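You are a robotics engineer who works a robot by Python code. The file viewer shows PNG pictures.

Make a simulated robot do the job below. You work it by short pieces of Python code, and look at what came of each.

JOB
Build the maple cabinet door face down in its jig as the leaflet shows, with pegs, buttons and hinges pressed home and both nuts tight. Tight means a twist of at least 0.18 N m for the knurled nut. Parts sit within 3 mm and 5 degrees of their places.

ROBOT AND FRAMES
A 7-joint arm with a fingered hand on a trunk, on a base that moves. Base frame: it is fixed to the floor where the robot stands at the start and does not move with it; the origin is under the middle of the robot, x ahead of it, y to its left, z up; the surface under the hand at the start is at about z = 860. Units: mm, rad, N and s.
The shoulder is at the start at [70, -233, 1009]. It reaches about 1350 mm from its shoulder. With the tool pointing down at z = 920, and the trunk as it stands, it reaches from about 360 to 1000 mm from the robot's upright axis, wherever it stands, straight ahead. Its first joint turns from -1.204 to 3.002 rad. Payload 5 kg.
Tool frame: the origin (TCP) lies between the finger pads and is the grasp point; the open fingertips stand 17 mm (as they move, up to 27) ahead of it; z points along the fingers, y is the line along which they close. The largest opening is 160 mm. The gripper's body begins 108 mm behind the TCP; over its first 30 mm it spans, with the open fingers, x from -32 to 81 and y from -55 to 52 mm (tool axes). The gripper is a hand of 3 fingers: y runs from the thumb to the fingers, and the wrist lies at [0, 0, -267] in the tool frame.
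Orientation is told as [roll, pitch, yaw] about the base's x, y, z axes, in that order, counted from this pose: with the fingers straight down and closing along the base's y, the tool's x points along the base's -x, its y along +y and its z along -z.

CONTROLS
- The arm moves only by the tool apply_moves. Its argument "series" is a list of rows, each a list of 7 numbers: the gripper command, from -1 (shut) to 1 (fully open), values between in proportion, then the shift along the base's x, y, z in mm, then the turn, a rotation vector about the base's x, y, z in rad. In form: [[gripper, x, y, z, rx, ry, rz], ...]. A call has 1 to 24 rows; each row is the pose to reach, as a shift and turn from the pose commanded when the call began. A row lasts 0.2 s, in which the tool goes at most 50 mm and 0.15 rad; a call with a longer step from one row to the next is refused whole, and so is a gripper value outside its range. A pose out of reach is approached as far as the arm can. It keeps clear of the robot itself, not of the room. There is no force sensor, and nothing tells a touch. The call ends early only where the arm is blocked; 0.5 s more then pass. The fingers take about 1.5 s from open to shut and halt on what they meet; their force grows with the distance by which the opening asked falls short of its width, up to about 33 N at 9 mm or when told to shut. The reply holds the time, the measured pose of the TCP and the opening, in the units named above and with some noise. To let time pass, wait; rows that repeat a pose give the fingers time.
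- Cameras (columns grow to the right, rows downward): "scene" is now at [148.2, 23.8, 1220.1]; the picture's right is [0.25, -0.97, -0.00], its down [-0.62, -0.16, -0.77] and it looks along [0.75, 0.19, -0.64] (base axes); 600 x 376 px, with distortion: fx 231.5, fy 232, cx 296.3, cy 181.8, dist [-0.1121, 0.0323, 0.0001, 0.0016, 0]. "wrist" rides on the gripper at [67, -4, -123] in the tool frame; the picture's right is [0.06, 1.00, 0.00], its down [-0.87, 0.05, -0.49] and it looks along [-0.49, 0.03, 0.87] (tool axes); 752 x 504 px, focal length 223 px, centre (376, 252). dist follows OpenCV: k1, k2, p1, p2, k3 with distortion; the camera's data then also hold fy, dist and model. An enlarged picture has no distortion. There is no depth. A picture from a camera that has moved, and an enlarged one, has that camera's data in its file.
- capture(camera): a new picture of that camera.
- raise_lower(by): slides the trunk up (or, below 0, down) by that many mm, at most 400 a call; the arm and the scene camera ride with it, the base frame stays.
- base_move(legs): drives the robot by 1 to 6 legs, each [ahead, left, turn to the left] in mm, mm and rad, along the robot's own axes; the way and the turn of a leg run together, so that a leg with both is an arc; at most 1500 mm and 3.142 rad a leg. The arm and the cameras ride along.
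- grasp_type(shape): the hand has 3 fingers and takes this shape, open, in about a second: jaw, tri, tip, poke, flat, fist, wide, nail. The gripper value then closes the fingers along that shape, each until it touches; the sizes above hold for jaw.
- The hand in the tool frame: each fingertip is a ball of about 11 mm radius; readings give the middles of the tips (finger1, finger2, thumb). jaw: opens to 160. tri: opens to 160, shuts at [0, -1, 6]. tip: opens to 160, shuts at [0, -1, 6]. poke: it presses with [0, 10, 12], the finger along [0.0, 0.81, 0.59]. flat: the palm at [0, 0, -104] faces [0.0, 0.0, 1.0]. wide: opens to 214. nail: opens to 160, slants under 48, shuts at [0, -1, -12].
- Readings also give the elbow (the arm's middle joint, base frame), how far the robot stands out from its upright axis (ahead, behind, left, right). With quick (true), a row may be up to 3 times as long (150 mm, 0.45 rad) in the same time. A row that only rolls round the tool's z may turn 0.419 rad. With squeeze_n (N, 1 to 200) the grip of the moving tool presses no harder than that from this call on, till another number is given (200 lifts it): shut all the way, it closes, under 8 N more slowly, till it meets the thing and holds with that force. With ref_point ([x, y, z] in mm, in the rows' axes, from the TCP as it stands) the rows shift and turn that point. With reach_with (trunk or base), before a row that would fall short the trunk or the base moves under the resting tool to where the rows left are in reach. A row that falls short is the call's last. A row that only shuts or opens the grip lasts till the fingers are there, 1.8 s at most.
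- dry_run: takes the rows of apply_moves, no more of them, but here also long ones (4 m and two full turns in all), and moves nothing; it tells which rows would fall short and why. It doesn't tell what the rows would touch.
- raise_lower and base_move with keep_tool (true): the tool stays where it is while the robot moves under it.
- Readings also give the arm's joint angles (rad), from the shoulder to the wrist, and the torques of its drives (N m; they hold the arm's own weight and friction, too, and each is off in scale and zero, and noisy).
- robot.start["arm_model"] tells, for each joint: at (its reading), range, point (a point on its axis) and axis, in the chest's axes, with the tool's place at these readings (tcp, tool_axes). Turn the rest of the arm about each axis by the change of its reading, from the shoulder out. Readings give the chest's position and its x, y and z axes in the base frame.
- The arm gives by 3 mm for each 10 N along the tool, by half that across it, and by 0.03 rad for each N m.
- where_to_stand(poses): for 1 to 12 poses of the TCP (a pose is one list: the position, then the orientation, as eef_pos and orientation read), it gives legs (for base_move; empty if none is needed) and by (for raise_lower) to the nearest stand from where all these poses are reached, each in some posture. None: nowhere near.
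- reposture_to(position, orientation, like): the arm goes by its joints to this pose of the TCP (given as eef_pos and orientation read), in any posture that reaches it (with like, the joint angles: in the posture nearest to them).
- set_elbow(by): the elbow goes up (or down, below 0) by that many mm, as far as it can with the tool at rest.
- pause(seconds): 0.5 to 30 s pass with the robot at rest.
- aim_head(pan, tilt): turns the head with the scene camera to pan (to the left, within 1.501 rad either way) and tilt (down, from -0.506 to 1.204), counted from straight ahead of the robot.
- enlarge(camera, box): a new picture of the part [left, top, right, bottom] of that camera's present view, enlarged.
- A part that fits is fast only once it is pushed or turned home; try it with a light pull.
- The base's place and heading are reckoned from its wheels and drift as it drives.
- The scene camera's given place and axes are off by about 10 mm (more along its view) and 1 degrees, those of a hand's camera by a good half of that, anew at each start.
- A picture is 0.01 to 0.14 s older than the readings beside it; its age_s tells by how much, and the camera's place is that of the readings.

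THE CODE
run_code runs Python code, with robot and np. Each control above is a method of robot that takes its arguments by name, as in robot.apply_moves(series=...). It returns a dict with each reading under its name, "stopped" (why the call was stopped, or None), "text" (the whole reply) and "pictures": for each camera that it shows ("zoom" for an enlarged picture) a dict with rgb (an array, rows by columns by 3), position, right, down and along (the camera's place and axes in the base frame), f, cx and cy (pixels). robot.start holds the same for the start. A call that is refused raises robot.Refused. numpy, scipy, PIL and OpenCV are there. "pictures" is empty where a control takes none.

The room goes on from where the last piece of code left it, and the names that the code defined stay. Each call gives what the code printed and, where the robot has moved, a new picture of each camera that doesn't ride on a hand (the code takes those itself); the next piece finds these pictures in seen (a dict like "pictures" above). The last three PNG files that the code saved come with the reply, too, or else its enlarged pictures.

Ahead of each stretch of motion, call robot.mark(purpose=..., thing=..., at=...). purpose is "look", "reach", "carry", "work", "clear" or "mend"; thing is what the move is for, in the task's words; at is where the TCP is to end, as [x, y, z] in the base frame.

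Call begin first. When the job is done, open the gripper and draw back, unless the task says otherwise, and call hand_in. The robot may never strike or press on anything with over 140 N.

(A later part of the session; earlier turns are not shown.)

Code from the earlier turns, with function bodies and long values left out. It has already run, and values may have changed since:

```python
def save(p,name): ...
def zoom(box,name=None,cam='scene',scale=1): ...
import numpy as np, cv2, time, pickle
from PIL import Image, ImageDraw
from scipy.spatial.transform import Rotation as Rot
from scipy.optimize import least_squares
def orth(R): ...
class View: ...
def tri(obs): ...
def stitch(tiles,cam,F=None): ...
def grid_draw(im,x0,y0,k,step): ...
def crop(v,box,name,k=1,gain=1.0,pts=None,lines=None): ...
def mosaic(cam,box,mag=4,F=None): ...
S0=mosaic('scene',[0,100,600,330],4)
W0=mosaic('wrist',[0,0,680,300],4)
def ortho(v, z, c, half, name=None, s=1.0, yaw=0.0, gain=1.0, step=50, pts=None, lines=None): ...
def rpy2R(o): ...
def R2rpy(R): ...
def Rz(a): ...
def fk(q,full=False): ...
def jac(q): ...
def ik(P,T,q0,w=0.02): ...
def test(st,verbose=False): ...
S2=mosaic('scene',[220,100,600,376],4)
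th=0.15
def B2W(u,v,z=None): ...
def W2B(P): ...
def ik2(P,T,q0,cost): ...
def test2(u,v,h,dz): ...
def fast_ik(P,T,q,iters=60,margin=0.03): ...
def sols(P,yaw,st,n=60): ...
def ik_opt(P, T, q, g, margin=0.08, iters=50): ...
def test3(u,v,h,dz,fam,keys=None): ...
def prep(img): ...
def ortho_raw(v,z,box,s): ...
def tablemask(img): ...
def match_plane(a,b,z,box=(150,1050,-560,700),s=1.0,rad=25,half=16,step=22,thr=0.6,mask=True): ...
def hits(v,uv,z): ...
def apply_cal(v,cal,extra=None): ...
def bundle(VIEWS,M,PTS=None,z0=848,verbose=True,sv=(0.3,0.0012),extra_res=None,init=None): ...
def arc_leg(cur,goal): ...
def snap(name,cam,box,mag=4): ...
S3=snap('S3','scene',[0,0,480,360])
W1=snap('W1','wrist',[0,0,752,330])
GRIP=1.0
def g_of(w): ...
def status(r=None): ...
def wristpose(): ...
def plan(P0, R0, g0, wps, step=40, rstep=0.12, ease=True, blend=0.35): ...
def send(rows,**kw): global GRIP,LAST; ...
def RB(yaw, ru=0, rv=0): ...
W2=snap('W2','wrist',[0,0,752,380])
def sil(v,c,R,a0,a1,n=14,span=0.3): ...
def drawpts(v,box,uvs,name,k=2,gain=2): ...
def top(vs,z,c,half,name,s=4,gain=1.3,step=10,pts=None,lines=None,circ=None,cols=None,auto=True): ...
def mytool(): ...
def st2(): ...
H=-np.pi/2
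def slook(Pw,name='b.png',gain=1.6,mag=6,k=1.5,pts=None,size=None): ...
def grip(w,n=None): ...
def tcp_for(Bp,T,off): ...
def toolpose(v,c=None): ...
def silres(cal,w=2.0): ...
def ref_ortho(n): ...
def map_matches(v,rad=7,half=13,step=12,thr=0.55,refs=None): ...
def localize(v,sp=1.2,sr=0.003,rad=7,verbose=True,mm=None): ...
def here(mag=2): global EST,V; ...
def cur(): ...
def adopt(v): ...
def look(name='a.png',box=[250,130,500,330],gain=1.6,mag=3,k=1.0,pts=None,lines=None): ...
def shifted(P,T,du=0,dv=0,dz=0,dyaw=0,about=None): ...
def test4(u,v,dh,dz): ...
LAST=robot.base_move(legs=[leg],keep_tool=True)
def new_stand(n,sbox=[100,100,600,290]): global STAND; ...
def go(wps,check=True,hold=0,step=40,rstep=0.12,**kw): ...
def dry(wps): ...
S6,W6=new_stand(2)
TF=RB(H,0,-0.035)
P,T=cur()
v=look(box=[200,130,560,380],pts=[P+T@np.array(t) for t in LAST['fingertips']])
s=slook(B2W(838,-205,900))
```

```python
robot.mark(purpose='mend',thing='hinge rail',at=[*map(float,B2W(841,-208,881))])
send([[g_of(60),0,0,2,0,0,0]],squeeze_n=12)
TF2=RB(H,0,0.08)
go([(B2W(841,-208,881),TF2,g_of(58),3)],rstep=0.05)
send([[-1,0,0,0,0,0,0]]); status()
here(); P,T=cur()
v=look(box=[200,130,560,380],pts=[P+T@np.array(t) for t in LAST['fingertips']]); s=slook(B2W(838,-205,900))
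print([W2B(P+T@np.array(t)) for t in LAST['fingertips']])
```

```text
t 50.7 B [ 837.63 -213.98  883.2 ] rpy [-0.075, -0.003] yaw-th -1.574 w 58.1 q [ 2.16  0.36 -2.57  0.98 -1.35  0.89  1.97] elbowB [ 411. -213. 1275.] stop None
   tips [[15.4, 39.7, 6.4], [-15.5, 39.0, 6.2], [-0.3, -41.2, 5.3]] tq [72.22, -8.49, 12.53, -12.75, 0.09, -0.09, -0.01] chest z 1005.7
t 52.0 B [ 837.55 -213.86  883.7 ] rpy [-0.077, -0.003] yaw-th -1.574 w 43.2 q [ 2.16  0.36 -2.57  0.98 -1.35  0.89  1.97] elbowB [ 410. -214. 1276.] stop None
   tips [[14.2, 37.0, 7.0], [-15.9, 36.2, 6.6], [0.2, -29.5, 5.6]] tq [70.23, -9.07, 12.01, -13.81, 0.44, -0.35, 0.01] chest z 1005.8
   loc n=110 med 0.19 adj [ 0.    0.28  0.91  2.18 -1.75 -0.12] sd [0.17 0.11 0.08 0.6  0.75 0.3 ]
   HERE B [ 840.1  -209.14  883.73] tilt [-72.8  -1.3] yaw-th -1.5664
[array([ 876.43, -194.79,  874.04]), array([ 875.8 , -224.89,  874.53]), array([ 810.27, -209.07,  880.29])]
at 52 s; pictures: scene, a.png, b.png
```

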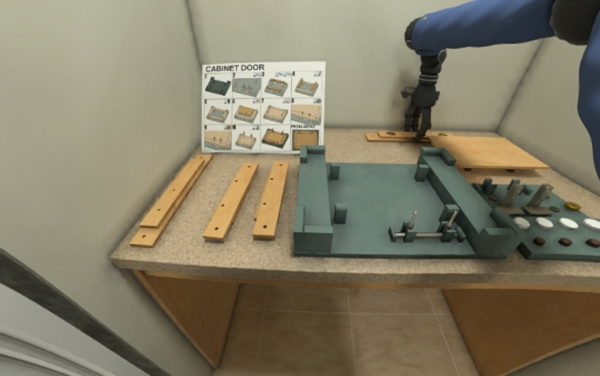

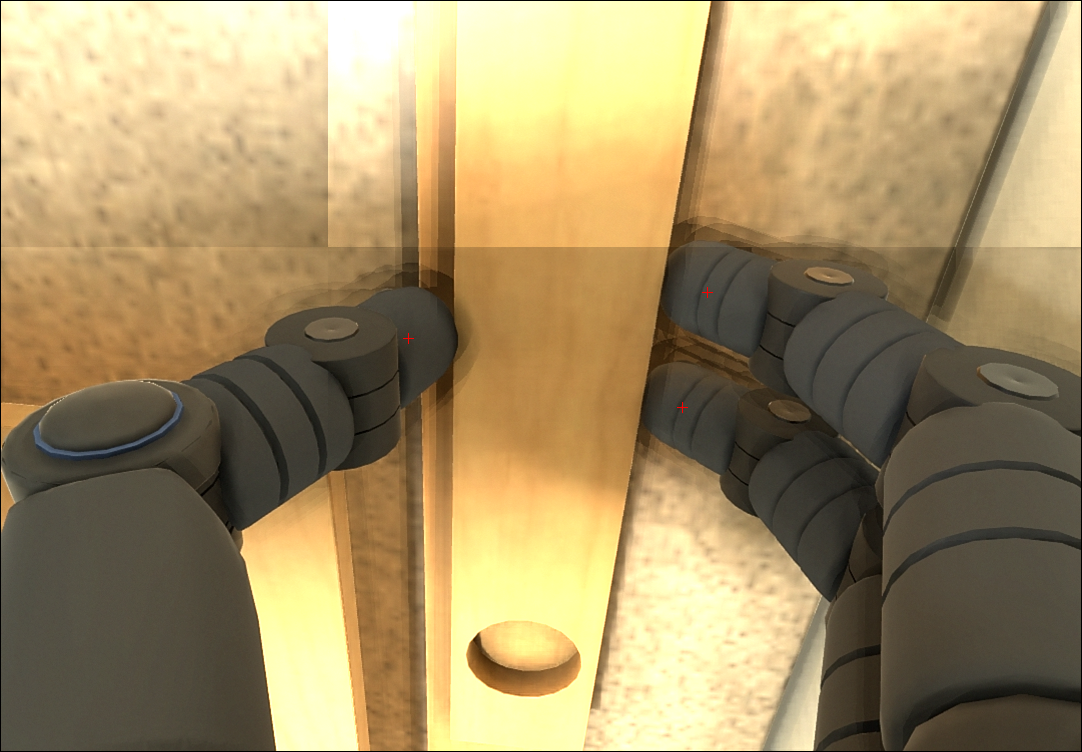

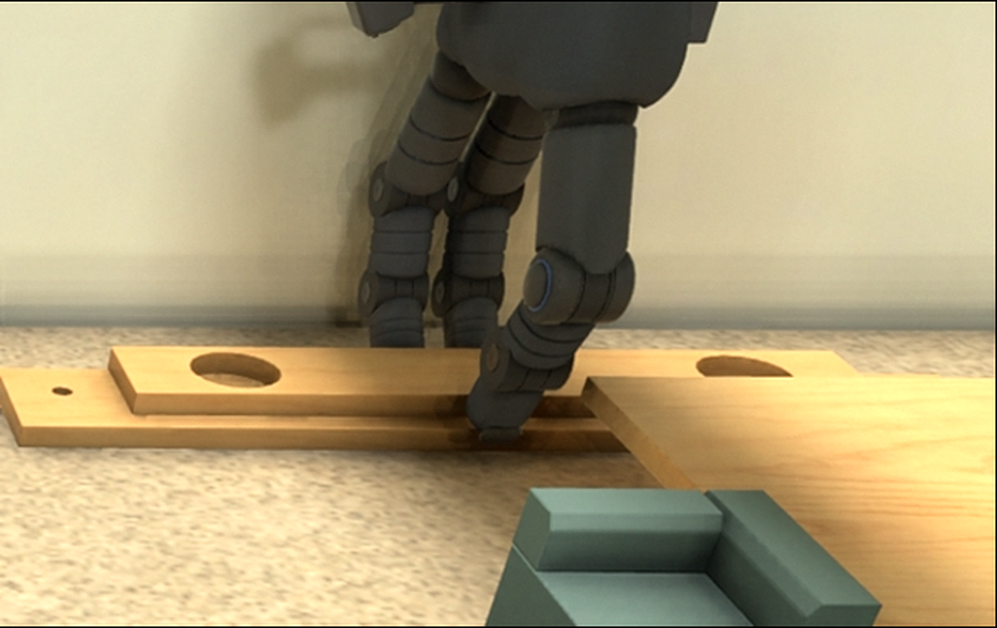

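```python
robot.mark(purpose='carry',thing='hinge rail',at=[*map(float,B2W(595,9,935))])
P,T=cur()
go([(P+B2W(-1,0,8),T,-1,4),(P+B2W(-3,0,28),T,-1,10)])
here(); P,T=cur()
v=look(box=[200,130,560,380],pts=[P+T@np.array(t) for t in LAST['fingertips']]); s=slook(B2W(838,-215,900),size=(130,63),mag=4.5)
```

```text
t 53.6 B [ 834.26 -214.18  911.2 ] rpy [-0.074, -0.003] yaw-th -1.572 w 42.2 q [ 2.17  0.35 -2.57  0.95 -1.41  0.9   1.91] elbowB [ 410. -211. 1283.] stop None
   tips [[15.0, 35.2, 6.2], [-15.2, 34.0, 5.6], [0.5, -29.2, 4.7]] tq [74.66, -8.38, 12.42, -14.69, -0.05, -0.13, -0.04] chest z 1005.7
   loc n=142 med 0.18 adj [-1.13 -0.73  1.65  2.4  -0.72 -0.19] sd [0.2  0.12 0.1  0.57 0.8  0.25]
   HERE B [ 837.82 -209.44  911.19] tilt [-71.8  -1.6] yaw-th -1.5664
at 54 s; pictures: scene, a.png, b.png
```

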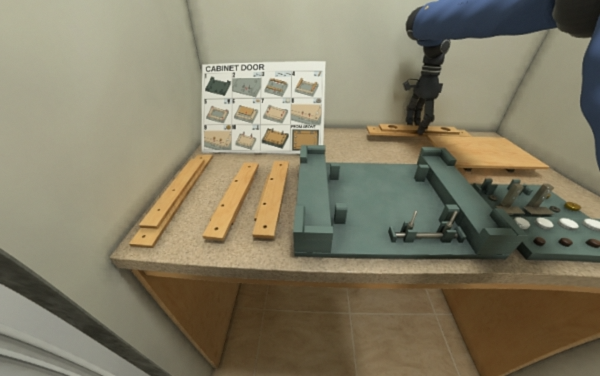

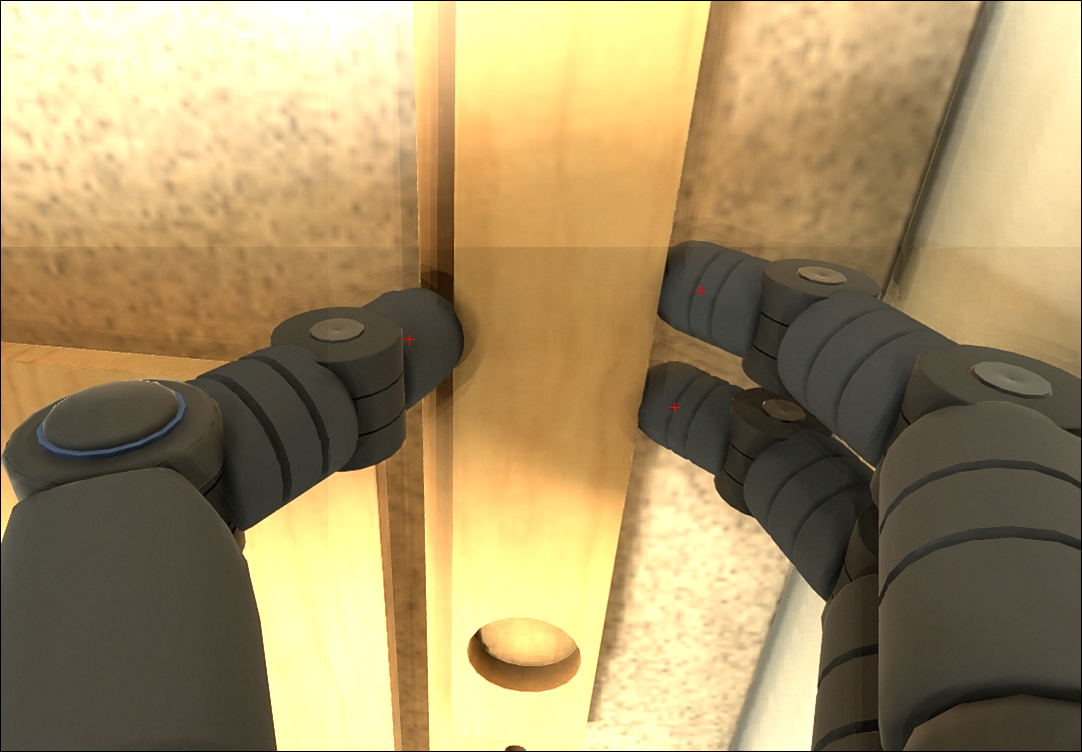

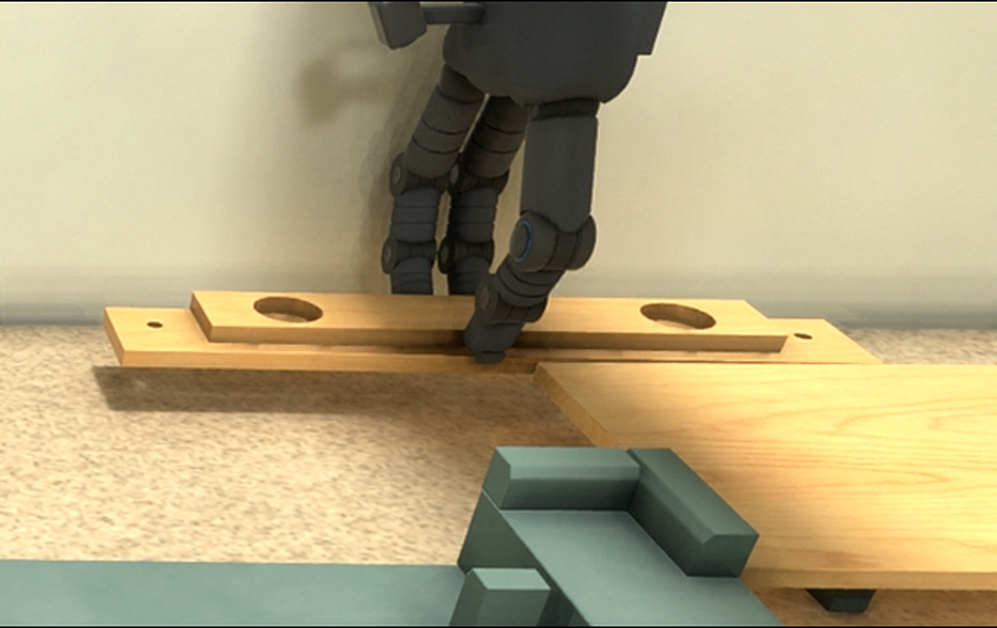

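```python
def seg(a,b,n=None):
    a=np.array(a,float);b=np.array(b,float);n=n or max(3,int(np.linalg.norm(b-a)/6)); t=(np.arange(n)+0.5)/n; t=0.06+0.88*t if np.linalg.norm(b-a)<60 else 0.01+0.98*t
    return np.c_[a+np.outer(t,b-a),np.tile((b-a)/np.linalg.norm(b-a),(n,1))]
def circ(c,r,n=20,a0=0,a1=360):
    t=np.radians(a0+(np.arange(n)+.5)*(a1-a0)/n); return np.c_[c[0]+r*np.cos(t),c[1]+r*np.sin(t),np.full(n,float(c[2])),-np.sin(t),np.cos(t),np.zeros(n)]
def rect(a0,a1,b0,b1,c): return np.vstack([seg((a0,b0,c),(a1,b0,c)),seg((a0,b1,c),(a1,b1,c)),seg((a0,b0,c),(a0,b1,c)),seg((a1,b0,c),(a1,b1,c))])
def box_edges(lo,hi):
    E=[rect(lo[0],hi[0],lo[1],hi[1],hi[2]),rect(lo[0],hi[0],lo[1],hi[1],lo[2])]
    return np.vstack(E)
def occluded(X,C,boxes):
    occ=np.zeros(len(X),bool); D=C-X
    for lo,hi in boxes:
        lo=np.array(lo)+0.15;hi=np.array(hi)-0.15
        with np.errstate(divide='ignore',invalid='ignore'):
            t1=(lo-X)/D;t2=(hi-X)/D
        tn=np.minimum(t1,t2).max(1);tf=np.maximum(t1,t2).min(1); occ|=(tf>np.maximum(tn,0))&(tn<1)
    return occ
def vimg(v):
    if not hasattr(v,'_l'): v._l=np.log(cv2.GaussianBlur(v.img.astype(np.float32),(0,0),0.8)+12)
    return v._l
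def edge_obs(v,E,boxes,P,R,rmm,minc=0.02,skipdark=True):
    C=R.T@(v.pos-P); E=E[~occluded(E[:,:3],C,boxes)]
    X=P+E[:,:3]@R.T; X2=X+E[:,3:]@R.T*0.5; uv=v.proj(X); t=v.proj(X2)-uv; t/=np.linalg.norm(t,axis=1)[:,None]+1e-9; n=np.c_[-t[:,1],t[:,0]]
    dep=(X-v.pos)@v.R[2]; L=vimg(v); Hh,Ww=L.shape[:2]; out=[]
    for i in range(len(E)):
        if dep[i]<20: continue
        k=v.f/dep[i]; rad=max(2.5,rmm*k)
        if not(rad+4<uv[i,0]<Ww-rad-4 and rad+4<uv[i,1]<Hh-rad-4): continue
        ss=np.arange(-rad-1,rad+1.01,0.5); pts=uv[i]+ss[None,:,None]*n[i]+np.array([-2,-1,0,1,2])[:,None,None]*t[i]
        pr=cv2.remap(L,pts[...,0].astype(np.float32),pts[...,1].astype(np.float32),cv2.INTER_LINEAR).mean(0)
        raw=np.exp(pr)-12
        if raw.max(1).min()<1: continue
        if skipdark and ((raw[:,2]>raw[:,0]*0.97)&(raw[:,2]>raw[:,1]*0.97)&(raw.max(1)<130)).mean()>0.15: continue
        g=np.linalg.norm(np.gradient(np.sqrt(raw+1),axis=0),axis=1)*2/8; w=g*np.exp(-0.5*(ss/rad)**2); j=w[2:-2].argmax()+2
        if g[j]<minc or g[j]<g[j-1] or g[j]<g[j+1]: continue
        d=ss[j]+0.5*0.5*(g[j-1]-g[j+1])/(g[j-1]-2*g[j]+g[j+1]-1e-9)
        out.append([*E[i,:3],*(uv[i]+d*n[i]),*n[i],k])
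    return np.array(out).reshape(-1,8)
def fit_model(views,model,P,R,dof=(1,1,1,1,1,1),radii=(3,1.5,1.0,0.7),sp=5,sr=0.05,names=None,verbose=True,k=1.0,skipdark=True,free_scene=0.0):
    E,boxes=model; P=np.array(P,float); dof=np.array(dof,bool); P0,R0=P.copy(),R.copy(); x=np.zeros(dof.sum())
    def pose(x):
        y=np.zeros(6);y[dof]=x; return P0+R0@y[:3],R0@Rot.from_rotvec(y[3:]*1e-2).as_matrix()
    pri=np.array([sp]*3+[sr*100]*3)[dof]
    for rmm in radii:
        O=[edge_obs(v,E,boxes,P,R,rmm,skipdark=skipdark) for v in views]
        def f(x,raw=False):
            P_,R_=pose(x); r=[]
            for v,o in zip(views,O):
                d=((v.proj(P_+o[:,:3]@R_.T)-o[:,3:5])*o[:,5:7]).sum(1)/o[:,7]
                if raw: r.append(d); continue
                d=d/max(0.15,rmm/5); r.append(np.sign(d)*np.sqrt(np.log1p(d*d))*(0.5 if v.cam=='scene' else 1))
            return r if raw else np.concatenate(r+[x/pri])
        res=least_squares(f,x); x=res.x; P,R=pose(x)
    if verbose:
        sd=np.sqrt(np.diag(np.linalg.inv(res.jac.T@res.jac)))*max(0.15,1)
        print('   fit n',[len(o) for o in O],'med',[round(float(np.median(np.abs(d))),2) if len(d) else None for d in f(x,True)],'B',W2B(P),'rpy(bench)',Rot.from_matrix(Rz(-th)@R).as_euler('xyz').round(4).tolist(),'sd',sd)
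    for v,o,nm in zip(views,O,names or []):
        if not nm: continue
        C=R.T@(v.pos-P); Ev=E[~occluded(E[:,:3],C,boxes)]; X=P+Ev[:,:3]@R.T; X=X[(X-v.pos)@v.R[2]>20]; uv=v.proj(X)
        lo=np.maximum(uv.min(0)-40,0);hi=np.minimum(uv.max(0)+40,v.img.shape[1::-1]); kk=min(4,1300/(hi[0]-lo[0]),900/(hi[1]-lo[1]))*k
        lo=lo.astype(int); im=crop(v,[*lo,*hi],nm,kk,1.25); d=ImageDraw.Draw(im)
        for a in (uv-lo+.5)*kk: d.ellipse([a[0]-1.2,a[1]-1.2,a[0]+1.2,a[1]+1.2],fill=(255,0,255))
        im.save(nm)
    return P,R
def long_rail(kind):
    b1=((-144.5,-22.5,-10),(144.5,22.5,0)); b2=((-190,-32.5,-20),(190,22.5,-10))
    E=[rect(-144.5,144.5,-22.5,22.5,0),seg((-144.5,-22.5,-10),(144.5,-22.5,-10)),seg((-144.5,-22.5,-10),(-144.5,22.5,-10)),seg((144.5,-22.5,-10),(144.5,22.5,-10)),
       seg((-190,-32.5,-10),(190,-32.5,-10)),seg((-190,-32.5,-10),(-190,22.5,-10)),seg((190,-32.5,-10),(190,22.5,-10)),seg((-190,22.5,-10),(-144.5,22.5,-10)),seg((144.5,22.5,-10),(190,22.5,-10)),
       rect(-190,190,-32.5,22.5,-20),circ((167.5,0,-10),4,10),circ((-167.5,0,-10),4,10)]
    if kind=='hinge': E+=[circ((100,0,0),17.6,28),circ((-100,0,0),17.6,28)]
    else: E+=[circ((-16.5,0,0),3.2,12),circ((-93.3,0,0),3.2,12)]
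    return np.vstack(E),[b1,b2]
def RY(yaw): return Rz(th+yaw)
MH=long_rail('hinge'); MN=long_rail('handle')
_=fit_model([W1,S0,W2],MH,B2W(861,-216.7,879.2),RY(-np.pi/2))
PL,RL=fit_model([W1,W0,S2,S6],MN,B2W(500.5,542.5,879.2),RY(0),names=[None,None,'c.png'])
P,T=cur()
Pr,Rr=fit_model([V,s],MH,B2W(841,-218.5,906),RY(-np.pi/2-0.008),radii=(4,3,2,1.2,0.8),sr=0.1,names=['a.png','b.png'])
print('in tool',T.T@(Pr-P))
```

```text
fit n [364, 301, 198] med [0.17, 0.29, 0.11] B [ 861.32 -216.73  878.61] rpy(bench) [-0.0002, 0.0016, -1.572] sd [0.02 0.04 0.04 0.07 0.03 0.03]
   fit n [106, 189, 326, 267] med [0.08, 0.1, 0.29, 0.65] B [500.35 543.04 879.14] rpy(bench) [-0.0011, 0.0033, 0.0005] sd [0.03 0.07 0.07 0.07 0.04 0.04]
   fit n [208, 315] med [0.06, 0.35] B [ 840.38 -217.34  906.29] rpy(bench) [0.0081, 0.0137, -1.5782] sd [0.04 0.02 0.03 0.14 0.02 0.02]
in tool [-7.91  2.87  4.72]
at 54 s; pictures: c.png, a.png, b.png
```

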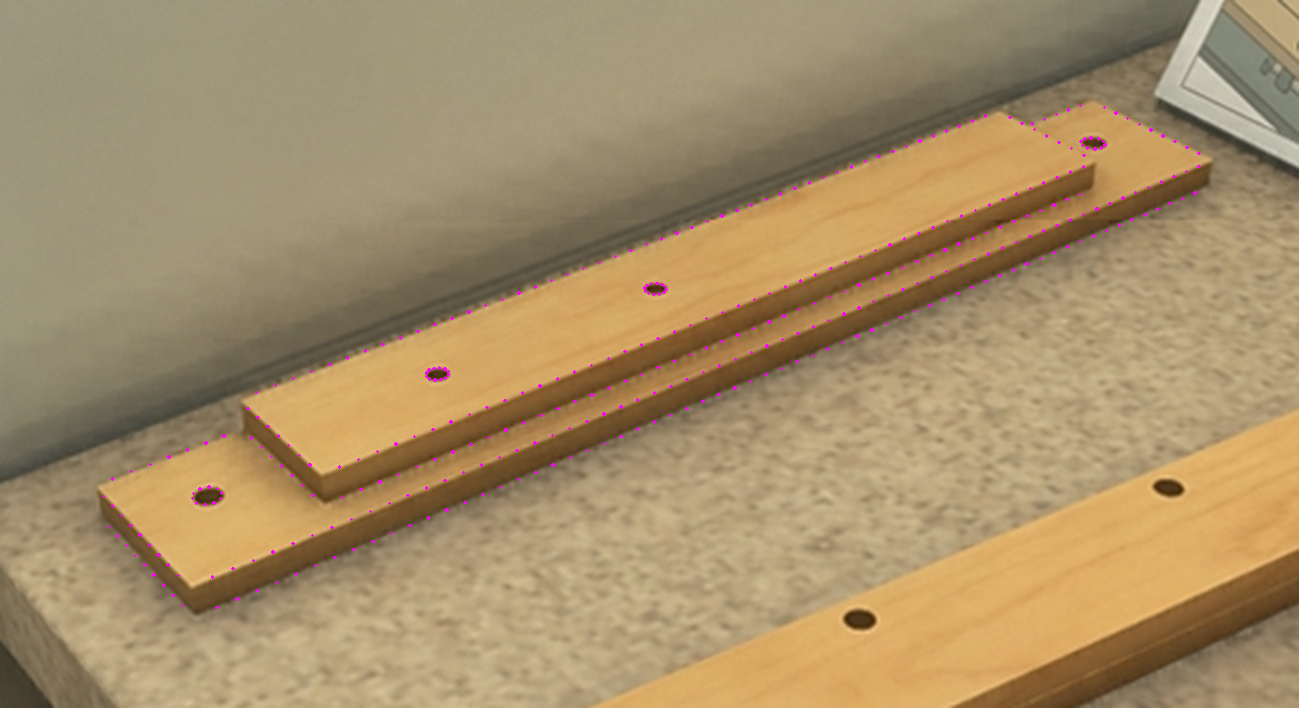

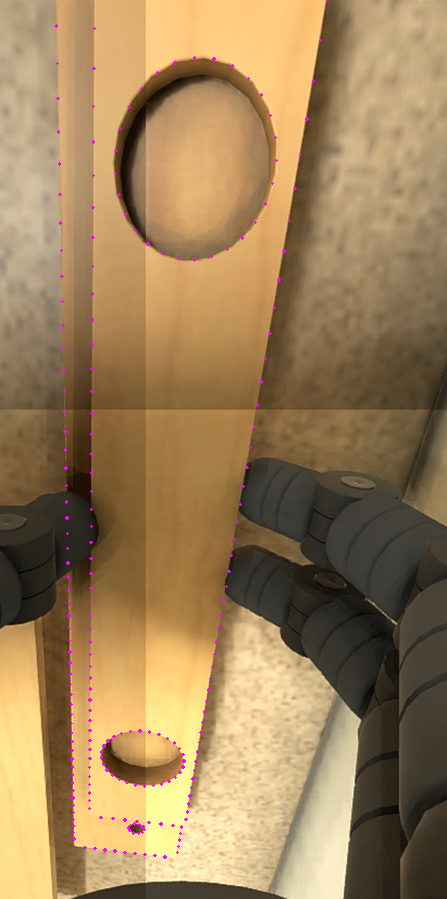

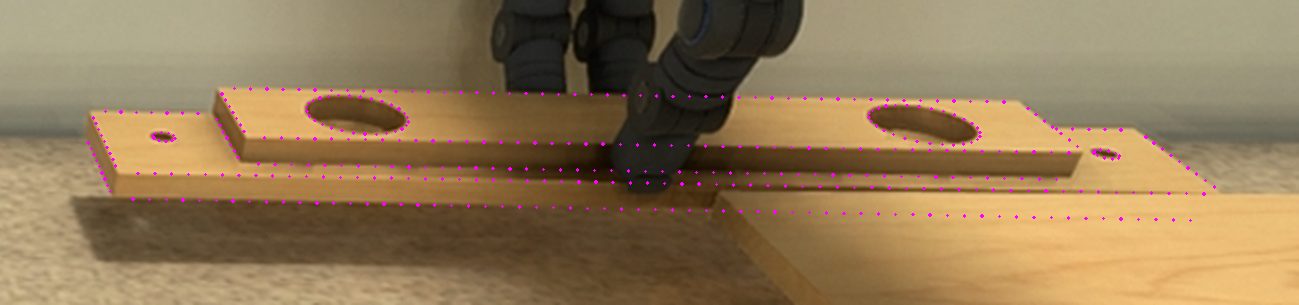

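```python
def jig_model(hu=145.9,hv=190.7):
    E=[]
    for sv in (1,-1):
        E+=[seg((-140,sv*140,0),(140,sv*140,0)),seg((-90,sv*209.3,0),(90,sv*209.3,0))]
        for su in (1,-1):
            E+=[seg((su*hu,sv*143,0),(su*hu,sv*188,0),14),seg((su*99,sv*hv,0),(su*143,sv*hv,0),14)]
    boxes=[]
    for sv in (1,-1):
        boxes.append(((-164,min(sv*140,sv*209.3),-50),(164,max(sv*140,sv*209.3),0)))
        for su in (1,-1):
            boxes.append(((min(su*hu,su*164),min(sv*140,sv*209),0),(max(su*hu,su*164),max(sv*140,sv*209),20)))
            boxes.append(((min(su*96,su*164),min(sv*hv,sv*209),0),(max(su*96,su*164),max(sv*hv,sv*209),20)))
    return np.vstack(E),boxes
PJ,RJ=fit_model([W0,W1,W2,W6,S0,S3,S6],jig_model(),B2W(472.5,1.1,913),RY(0),dof=(1,1,1,0,0,1),radii=(2,1.2,0.8),skipdark=False)
zj=PJ[2]; cj=W2B(PJ)
ims=[]
for i,(su,sv,vs) in enumerate([(1,1,[W1,W0]),(1,-1,[W1,W6]),(-1,-1,[W1,W6])]):
    c=(cj[0]+su*135,cj[1]+sv*175)
    L=[[(cj[0]+su*145,cj[1]+sv*140),(cj[0]+su*145,cj[1]+sv*190),(cj[0]+su*100,cj[1]+sv*190)]]
    top(vs,zj,c,(45,45),'abc'[i]+'.png',7,lines=L)
```

```text
fit n [123, 186, 109, 84, 187, 203, 134] med [0.22, 0.17, 0.07, 0.65, 0.18, 0.17, 0.4] B [473.07   1.82 912.93] rpy(bench) [0.0, 0.0, -0.0027] sd [0.03 0.01 0.02 0.01]
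at 54 s; pictures: a.png, b.png, c.png
```

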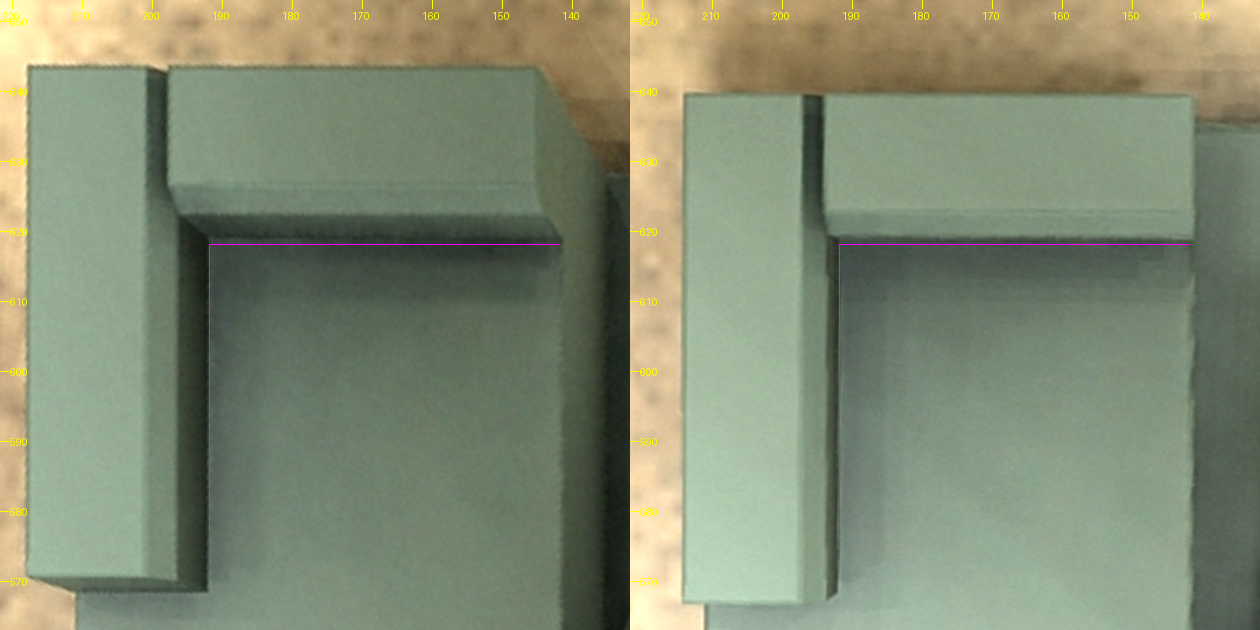

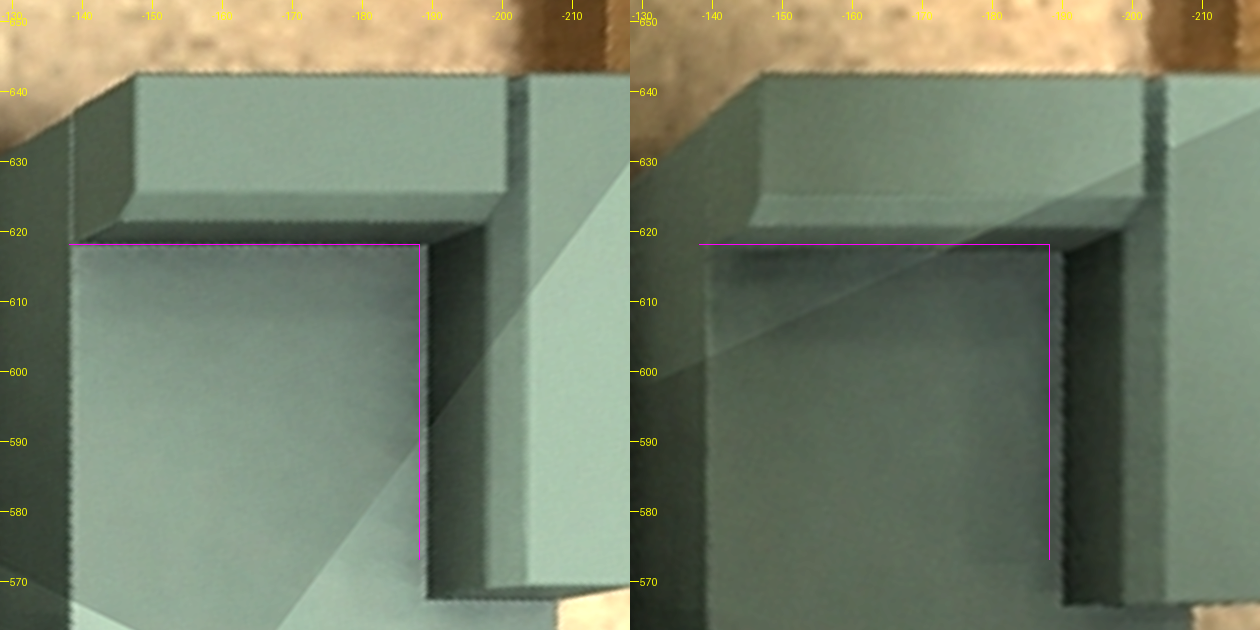

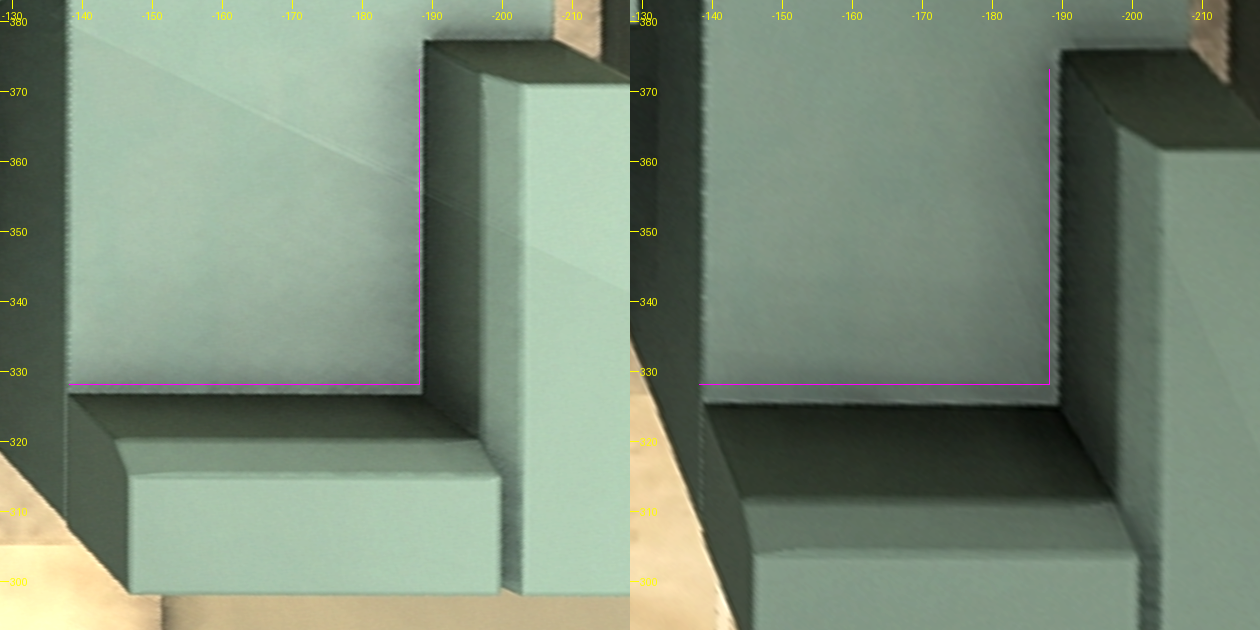

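```python
PJ=B2W(473.0,1.75,913.0); RJ=RY(-0.0027)
def J2W(u,v,z): return PJ+RJ@np.array([u,v,z])
def W2J(P): return RJ.T@(np.asarray(P)-PJ)
def inhand(Pobj,Robj):
    P,T=cur(); return T.T@(Pobj-P),T.T@Robj
def tool_for(Pt,Rt,ih):
    T=Rt@ih[1].T; return Pt-T@ih[0],T
IH=inhand(Pr,Rr)
RF=RJ@Rz(-np.pi/2)
Pp,Tp=tool_for(J2W(122.5,0,48),RF,IH); print(W2B(Pp))
P,T=cur()
go([(B2W(825,-205,950),T,-1,18),(B2W(760,-150,985),Tp,-1,30),(Pp+B2W(15,-12,22),Tp,-1,32),(Pp,Tp,-1,14)])
here(); P,T=cur()
s=slook(J2W(122,0,30),None,size=(200,80),mag=5)
Pr,Rr=fit_model([V,s],MH,P+T@IH[0],T@IH[1],radii=(3,2,1.2,0.8),sr=0.1,names=['a.png','b.png'])
print('in tool',T.T@(Pr-P),'jig',W2J(Pr),Rot.from_matrix(RF.T@Rr).as_rotvec()*1000)
```

```text
[592.95   9.38 965.81]
t 57.2 B [590.91   5.86 964.6 ] rpy [-0.085, -0.012] yaw-th -1.569 w 42.0 q [ 2.46  0.5  -2.23  1.81 -1.31  0.76  2.69] elbowB [ 287. -282. 1388.] stop None
   tips [[14.9, 33.4, 6.0], [-15.2, 34.0, 5.6], [0.5, -29.2, 4.7]] tq [53.76, -8.85, 21.25, -12.34, 0.02, -0.06, -0.06] chest z 1007.1
   loc n=301 med 0.12 adj [0.09 0.74 0.8  1.87 1.01 0.54] sd [0.09 0.16 0.16 0.43 0.37 0.32]
   HERE B [592.58   9.15 964.91] tilt [-83.2 -12.1] yaw-th -1.5635
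   fit n [197, 296] med [0.07, 0.29] B [595.11   1.16 959.93] rpy(bench) [-0.0022, 0.0146, -1.576] sd [0.04 0.02 0.03 0.14 0.03 0.02]
in tool [-7.94  2.89  4.85] jig [122.12  -0.26  46.93] [-2.15 14.56 -2.5 ]
at 57 s; pictures: scene, a.png, b.png
```

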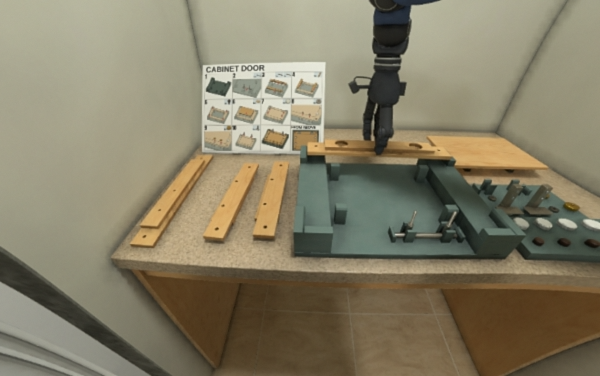

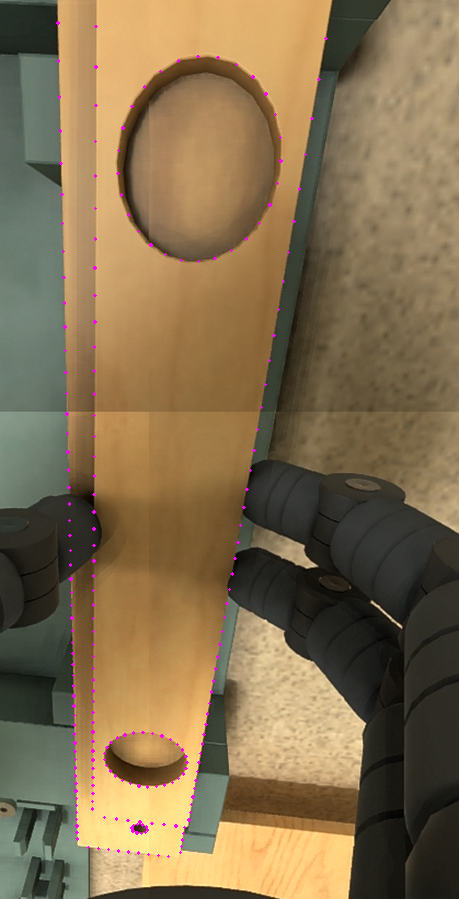

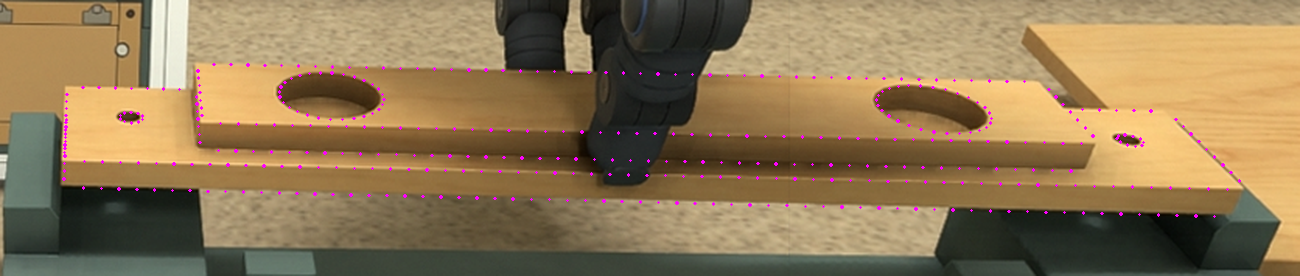

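```python
IH=inhand(Pr,Rr)
Pa,Ta=tool_for(J2W(122.5,0,42),RF,IH); Pb,_=tool_for(J2W(122.5,0,18.8),RF,IH)
go([(Pa,Ta,-1,3),(Pb,Ta,-1,5)])
here(); P,T=cur()
s=slook(J2W(122,0,10),None,size=(200,80),mag=5)
Pr,Rr=fit_model([V,s],MH,P+T@IH[0],T@IH[1],radii=(3,2,1.2,0.8),sr=0.1,names=['a.png','b.png'])
print('in tool',T.T@(Pr-P),'jig',W2J(Pr),Rot.from_matrix(RF.T@Rr).as_rotvec()*1000)
```

```text
t 59.2 B [591.51   7.79 937.9 ] rpy [-0.084, -0.028] yaw-th -1.572 w 42.0 q [ 2.42  0.5  -2.22  1.83 -1.3   0.72  2.71] elbowB [ 299. -276. 1375.] stop None
   tips [[14.9, 33.4, 6.0], [-15.2, 34.0, 5.6], [0.4, -29.2, 5.4]] tq [53.29, -8.2, 21.05, -10.01, 0.42, 0.28, 0.05] chest z 1007.1
   loc n=260 med 0.14 adj [-0.85  0.4  -0.11  0.83 -1.25 -0.64] sd [0.1  0.16 0.15 0.49 0.32 0.35]
   HERE B [593.78  10.43 937.34] tilt [-84.6 -31.1] yaw-th -1.5642
   fit n [191, 294] med [0.09, 0.27] B [595.99   2.3  932.92] rpy(bench) [-0.0013, -0.0009, -1.5744] sd [0.06 0.02 0.04 0.15 0.03 0.02]
in tool [-8.    2.54  4.47] jig [122.99   0.88  19.92] [-1.33 -0.92 -0.86]
at 59 s; pictures: scene, a.png, b.png
```

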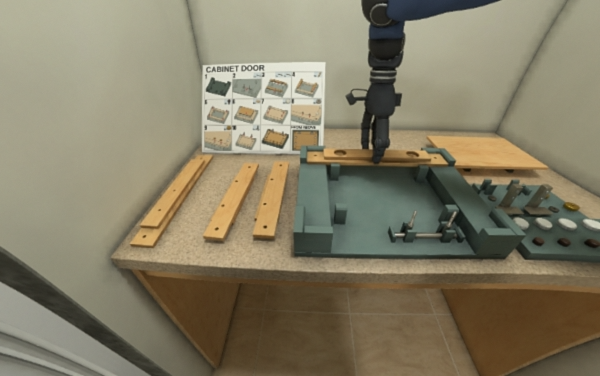

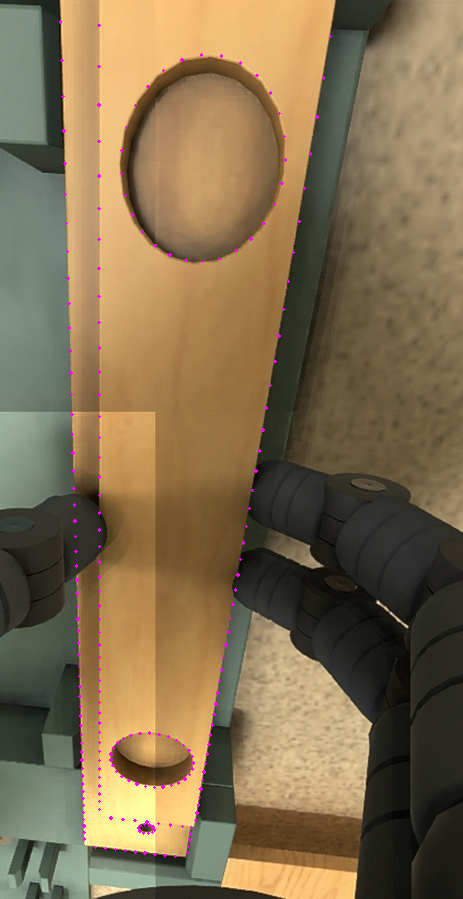

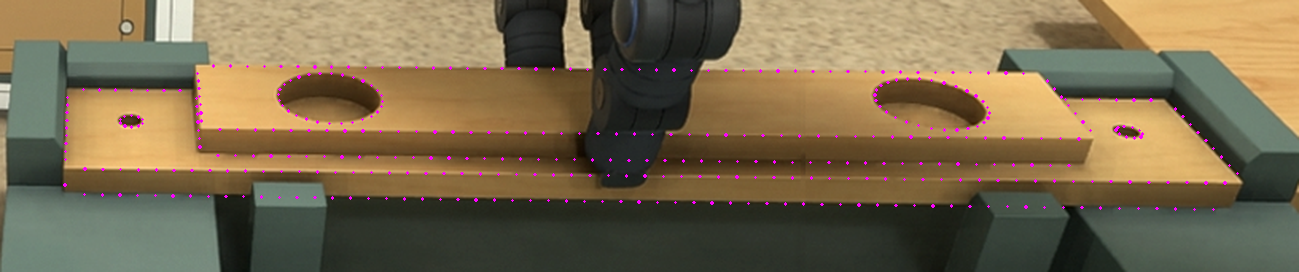

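```python
P,T=cur()
robot.mark(purpose='clear',thing='hinge rail',at=[*map(float,P+[0,0,45])])
send([[g_of(62),0,0,0,0,0,0]])
robot.mark(purpose='reach',thing='handle rail',at=[*map(float,B2W(500,499.5,881))])
TL=RB(0)
dry([(P+[0,0,45],T,0),(B2W(500,485,930),TL,0),(B2W(500,499.5,880),TL,0),(B2W(500,492,883),RB(0,-0.075),0),(B2W(500,480,980),RB(0,-0.075),0)])
print(RB(0,-0.075)[:,2]@B2W(0,1,0))
go([(P+[0,0,40],T,g_of(66),20),(B2W(570,110,1005),RB(-1.2),g_of(80)),(B2W(510,400,995),RB(-0.1),g_of(130)),(B2W(500,484,930),TL,g_of(136),25)],step=45,rstep=0.14)
here(); P,T=cur()
top([(V,879),(V,859)],0,(520,490),(130,130),'a.png',2.7,step=20,pts=[W2B(P+T@np.array(t)) for t in LAST['fingertips']])
s=slook(B2W(500,490,940),size=(130,150),mag=4.5,k=1.2)
```

```text
every row is in reach
fingertips at the last pose, as now bent (base frame): [[401.0, 584.0, 972.0], [431.0, 589.0, 972.0], [429.0, 503.0, 979.0]]
-0.07492970727274235
t 64.6 B [501.04 481.23 931.5 ] rpy [-0.002, 0.0] yaw-th -0.002 w 135.0 q [ 2.41 -0.13 -1.98  1.63 -0.97  0.79  1.84] elbowB [ 329.   75. 1406.] stop None
   tips [[14.9, 77.6, 6.8], [-14.9, 77.7, 6.2], [0.1, -79.5, 5.1]] tq [49.97, 18.48, 16.49, -13.93, 0.34, -0.26, 0.06] chest z 1007.8
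   loc n=189 med 0.08 adj [-0.03 -0.99  0.67  0.87  0.35 -0.07] sd [0.15 0.25 0.19 1.14 0.76 0.34]
   HERE B [499.66 483.31 931.06] tilt [0.2 0.1] yaw-th 0.0066
at 65 s; pictures: scene, a.png, b.png
```

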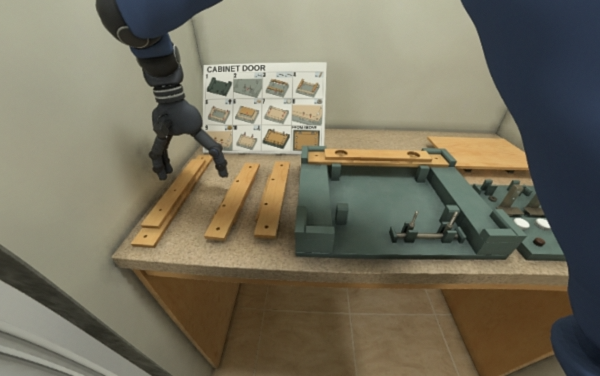

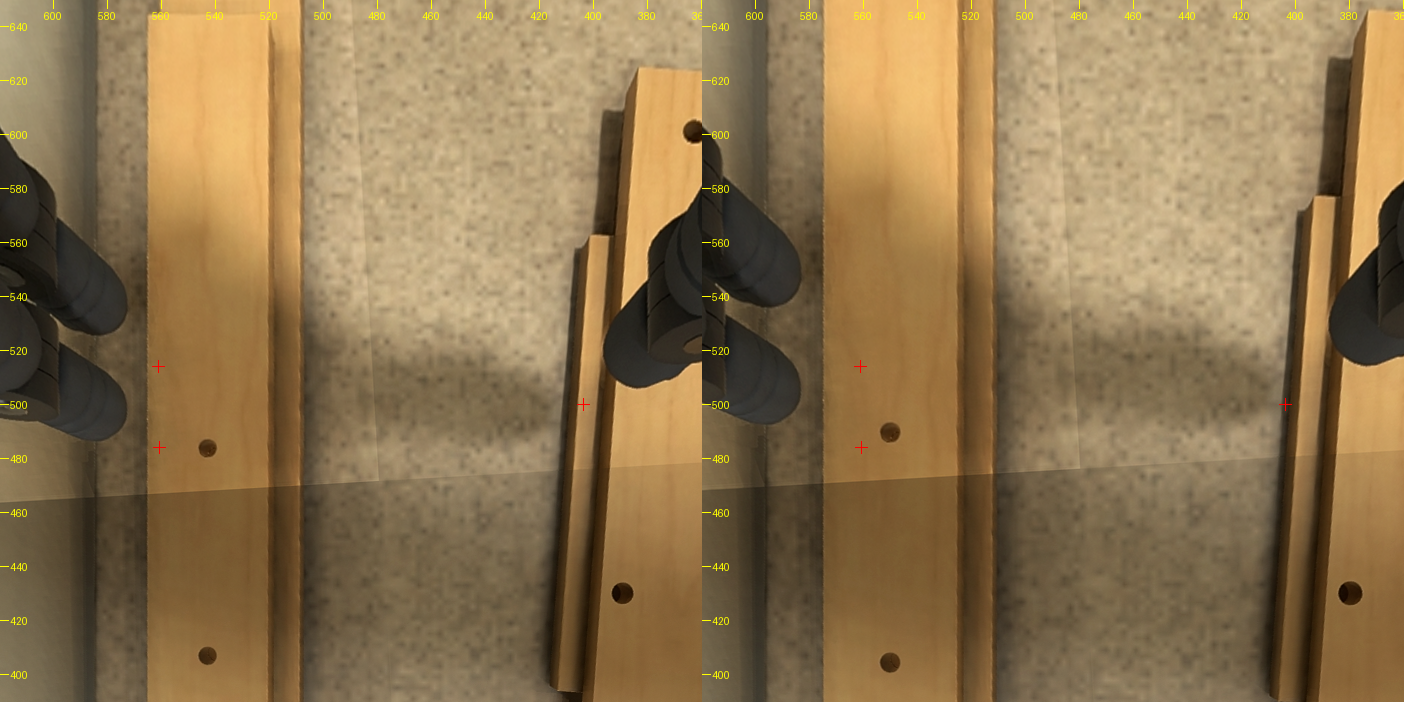

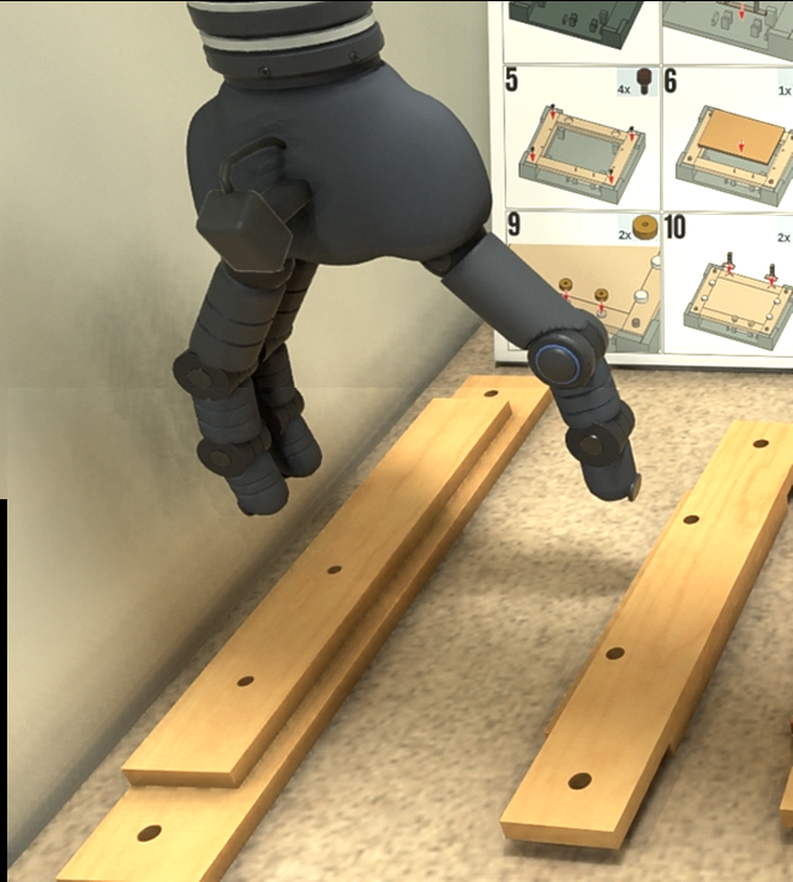

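```python
go([(B2W(500.3,500.8,908),TL,GRIP,12),(B2W(500.3,500.8,881),TL,GRIP,9)])
P,T=cur(); print(W2B(P))
if abs(W2B(P)[2]-881)<2.5:
    TL2=RB(0,-0.075)
    go([(B2W(500.3,498,881),RB(0,-0.01),g_of(110),1.0),(B2W(500.3,494,882.6),TL2,g_of(62),0.7)],rstep=0.02)
    here(); P,T=cur()
    Pr,Rr=fit_model([V],MN,B2W(500.3,494+9,879),RY(0),dof=(1,1,0,0,0,1),radii=(8,4,2,1.2,0.8),sp=20,sr=0.1,names=['a.png'])
    print([W2B(P+T@np.array(t)) for t in LAST['fingertips']])
```

```text
t 66.3 B [502.82 498.36 881.  ] rpy [-0.002, 0.003] yaw-th -0.011 w 135.0 q [ 2.35 -0.17 -1.99  1.63 -0.95  0.73  1.88] elbowB [ 353.   97. 1381.] stop None
   tips [[14.9, 77.6, 6.8], [-14.9, 77.7, 6.2], [0.1, -79.5, 5.1]] tq [53.08, 18.55, 17.27, -12.69, 0.29, -0.23, 0.03] chest z 1008.1
[501.34 500.99 880.42]
t 69.4 B [501.4 492.3 882.5] rpy [-0.069, 0.0] yaw-th -0.002 w 113.7 q [ 2.38 -0.21 -2.02  1.6  -0.98  0.78  1.84] elbowB [ 339.  120. 1390.] stop None
   tips [[15.5, 71.9, 6.0], [-15.0, 71.2, 6.4], [0.4, -55.2, 4.9]] tq [50.21, 20.49, 15.27, -12.91, 0.12, -0.11, 0.07] chest z 1008.1
   loc n=117 med 0.15 adj [-1.07 -0.74  1.13  0.89  1.13  1.92] sd [0.11 0.23 0.18 1.3  0.69 0.39]
   HERE B [500.42 494.67 883.51] tilt [-65.9   0.3] yaw-th 0.0045
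   fit n [22] med [0.22] B [503.53 504.72 879.  ] rpy(bench) [0.0, 0.0, 0.0018] sd [0.19 0.07 0.06]
[array([484.6 , 565.95, 872.79]), array([515.1 , 565.36, 872.43]), array([500.27, 439.27, 882.26])]
at 71 s; pictures: scene, a.png
```

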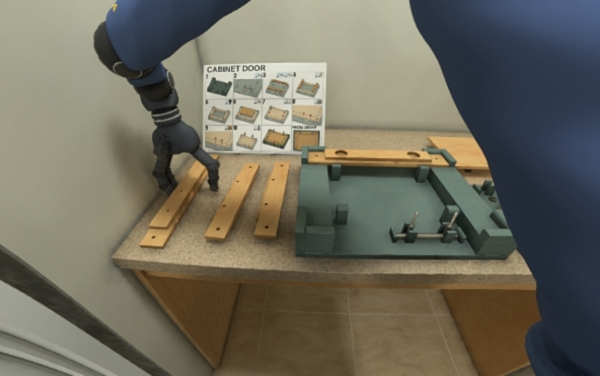

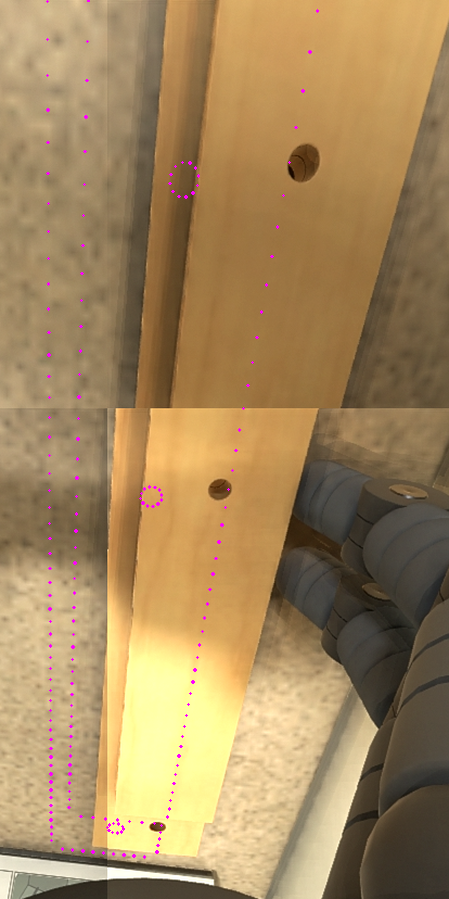

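```python
Pr,Rr=fit_model([V],MN,B2W(500.3,532,879),RY(0),dof=(1,1,0,0,0,1),radii=(5,3,2,1.2,0.8),sp=20,sr=0.1,names=['a.png'])
v=look('b.png',box=[150,130,620,380],pts=[P+T@np.array(t) for t in LAST['fingertips']],k=0.9)
s=slook(B2W(500,500,920),'c.png',size=(100,100),mag=6,k=1.2)
```

```text
fit n [122] med [0.17] B [499.45 531.05 879.  ] rpy(bench) [0.0, 0.0, 0.0099] sd [0.06 0.03 0.03]
at 74 s; pictures: a.png, b.png, c.png
```

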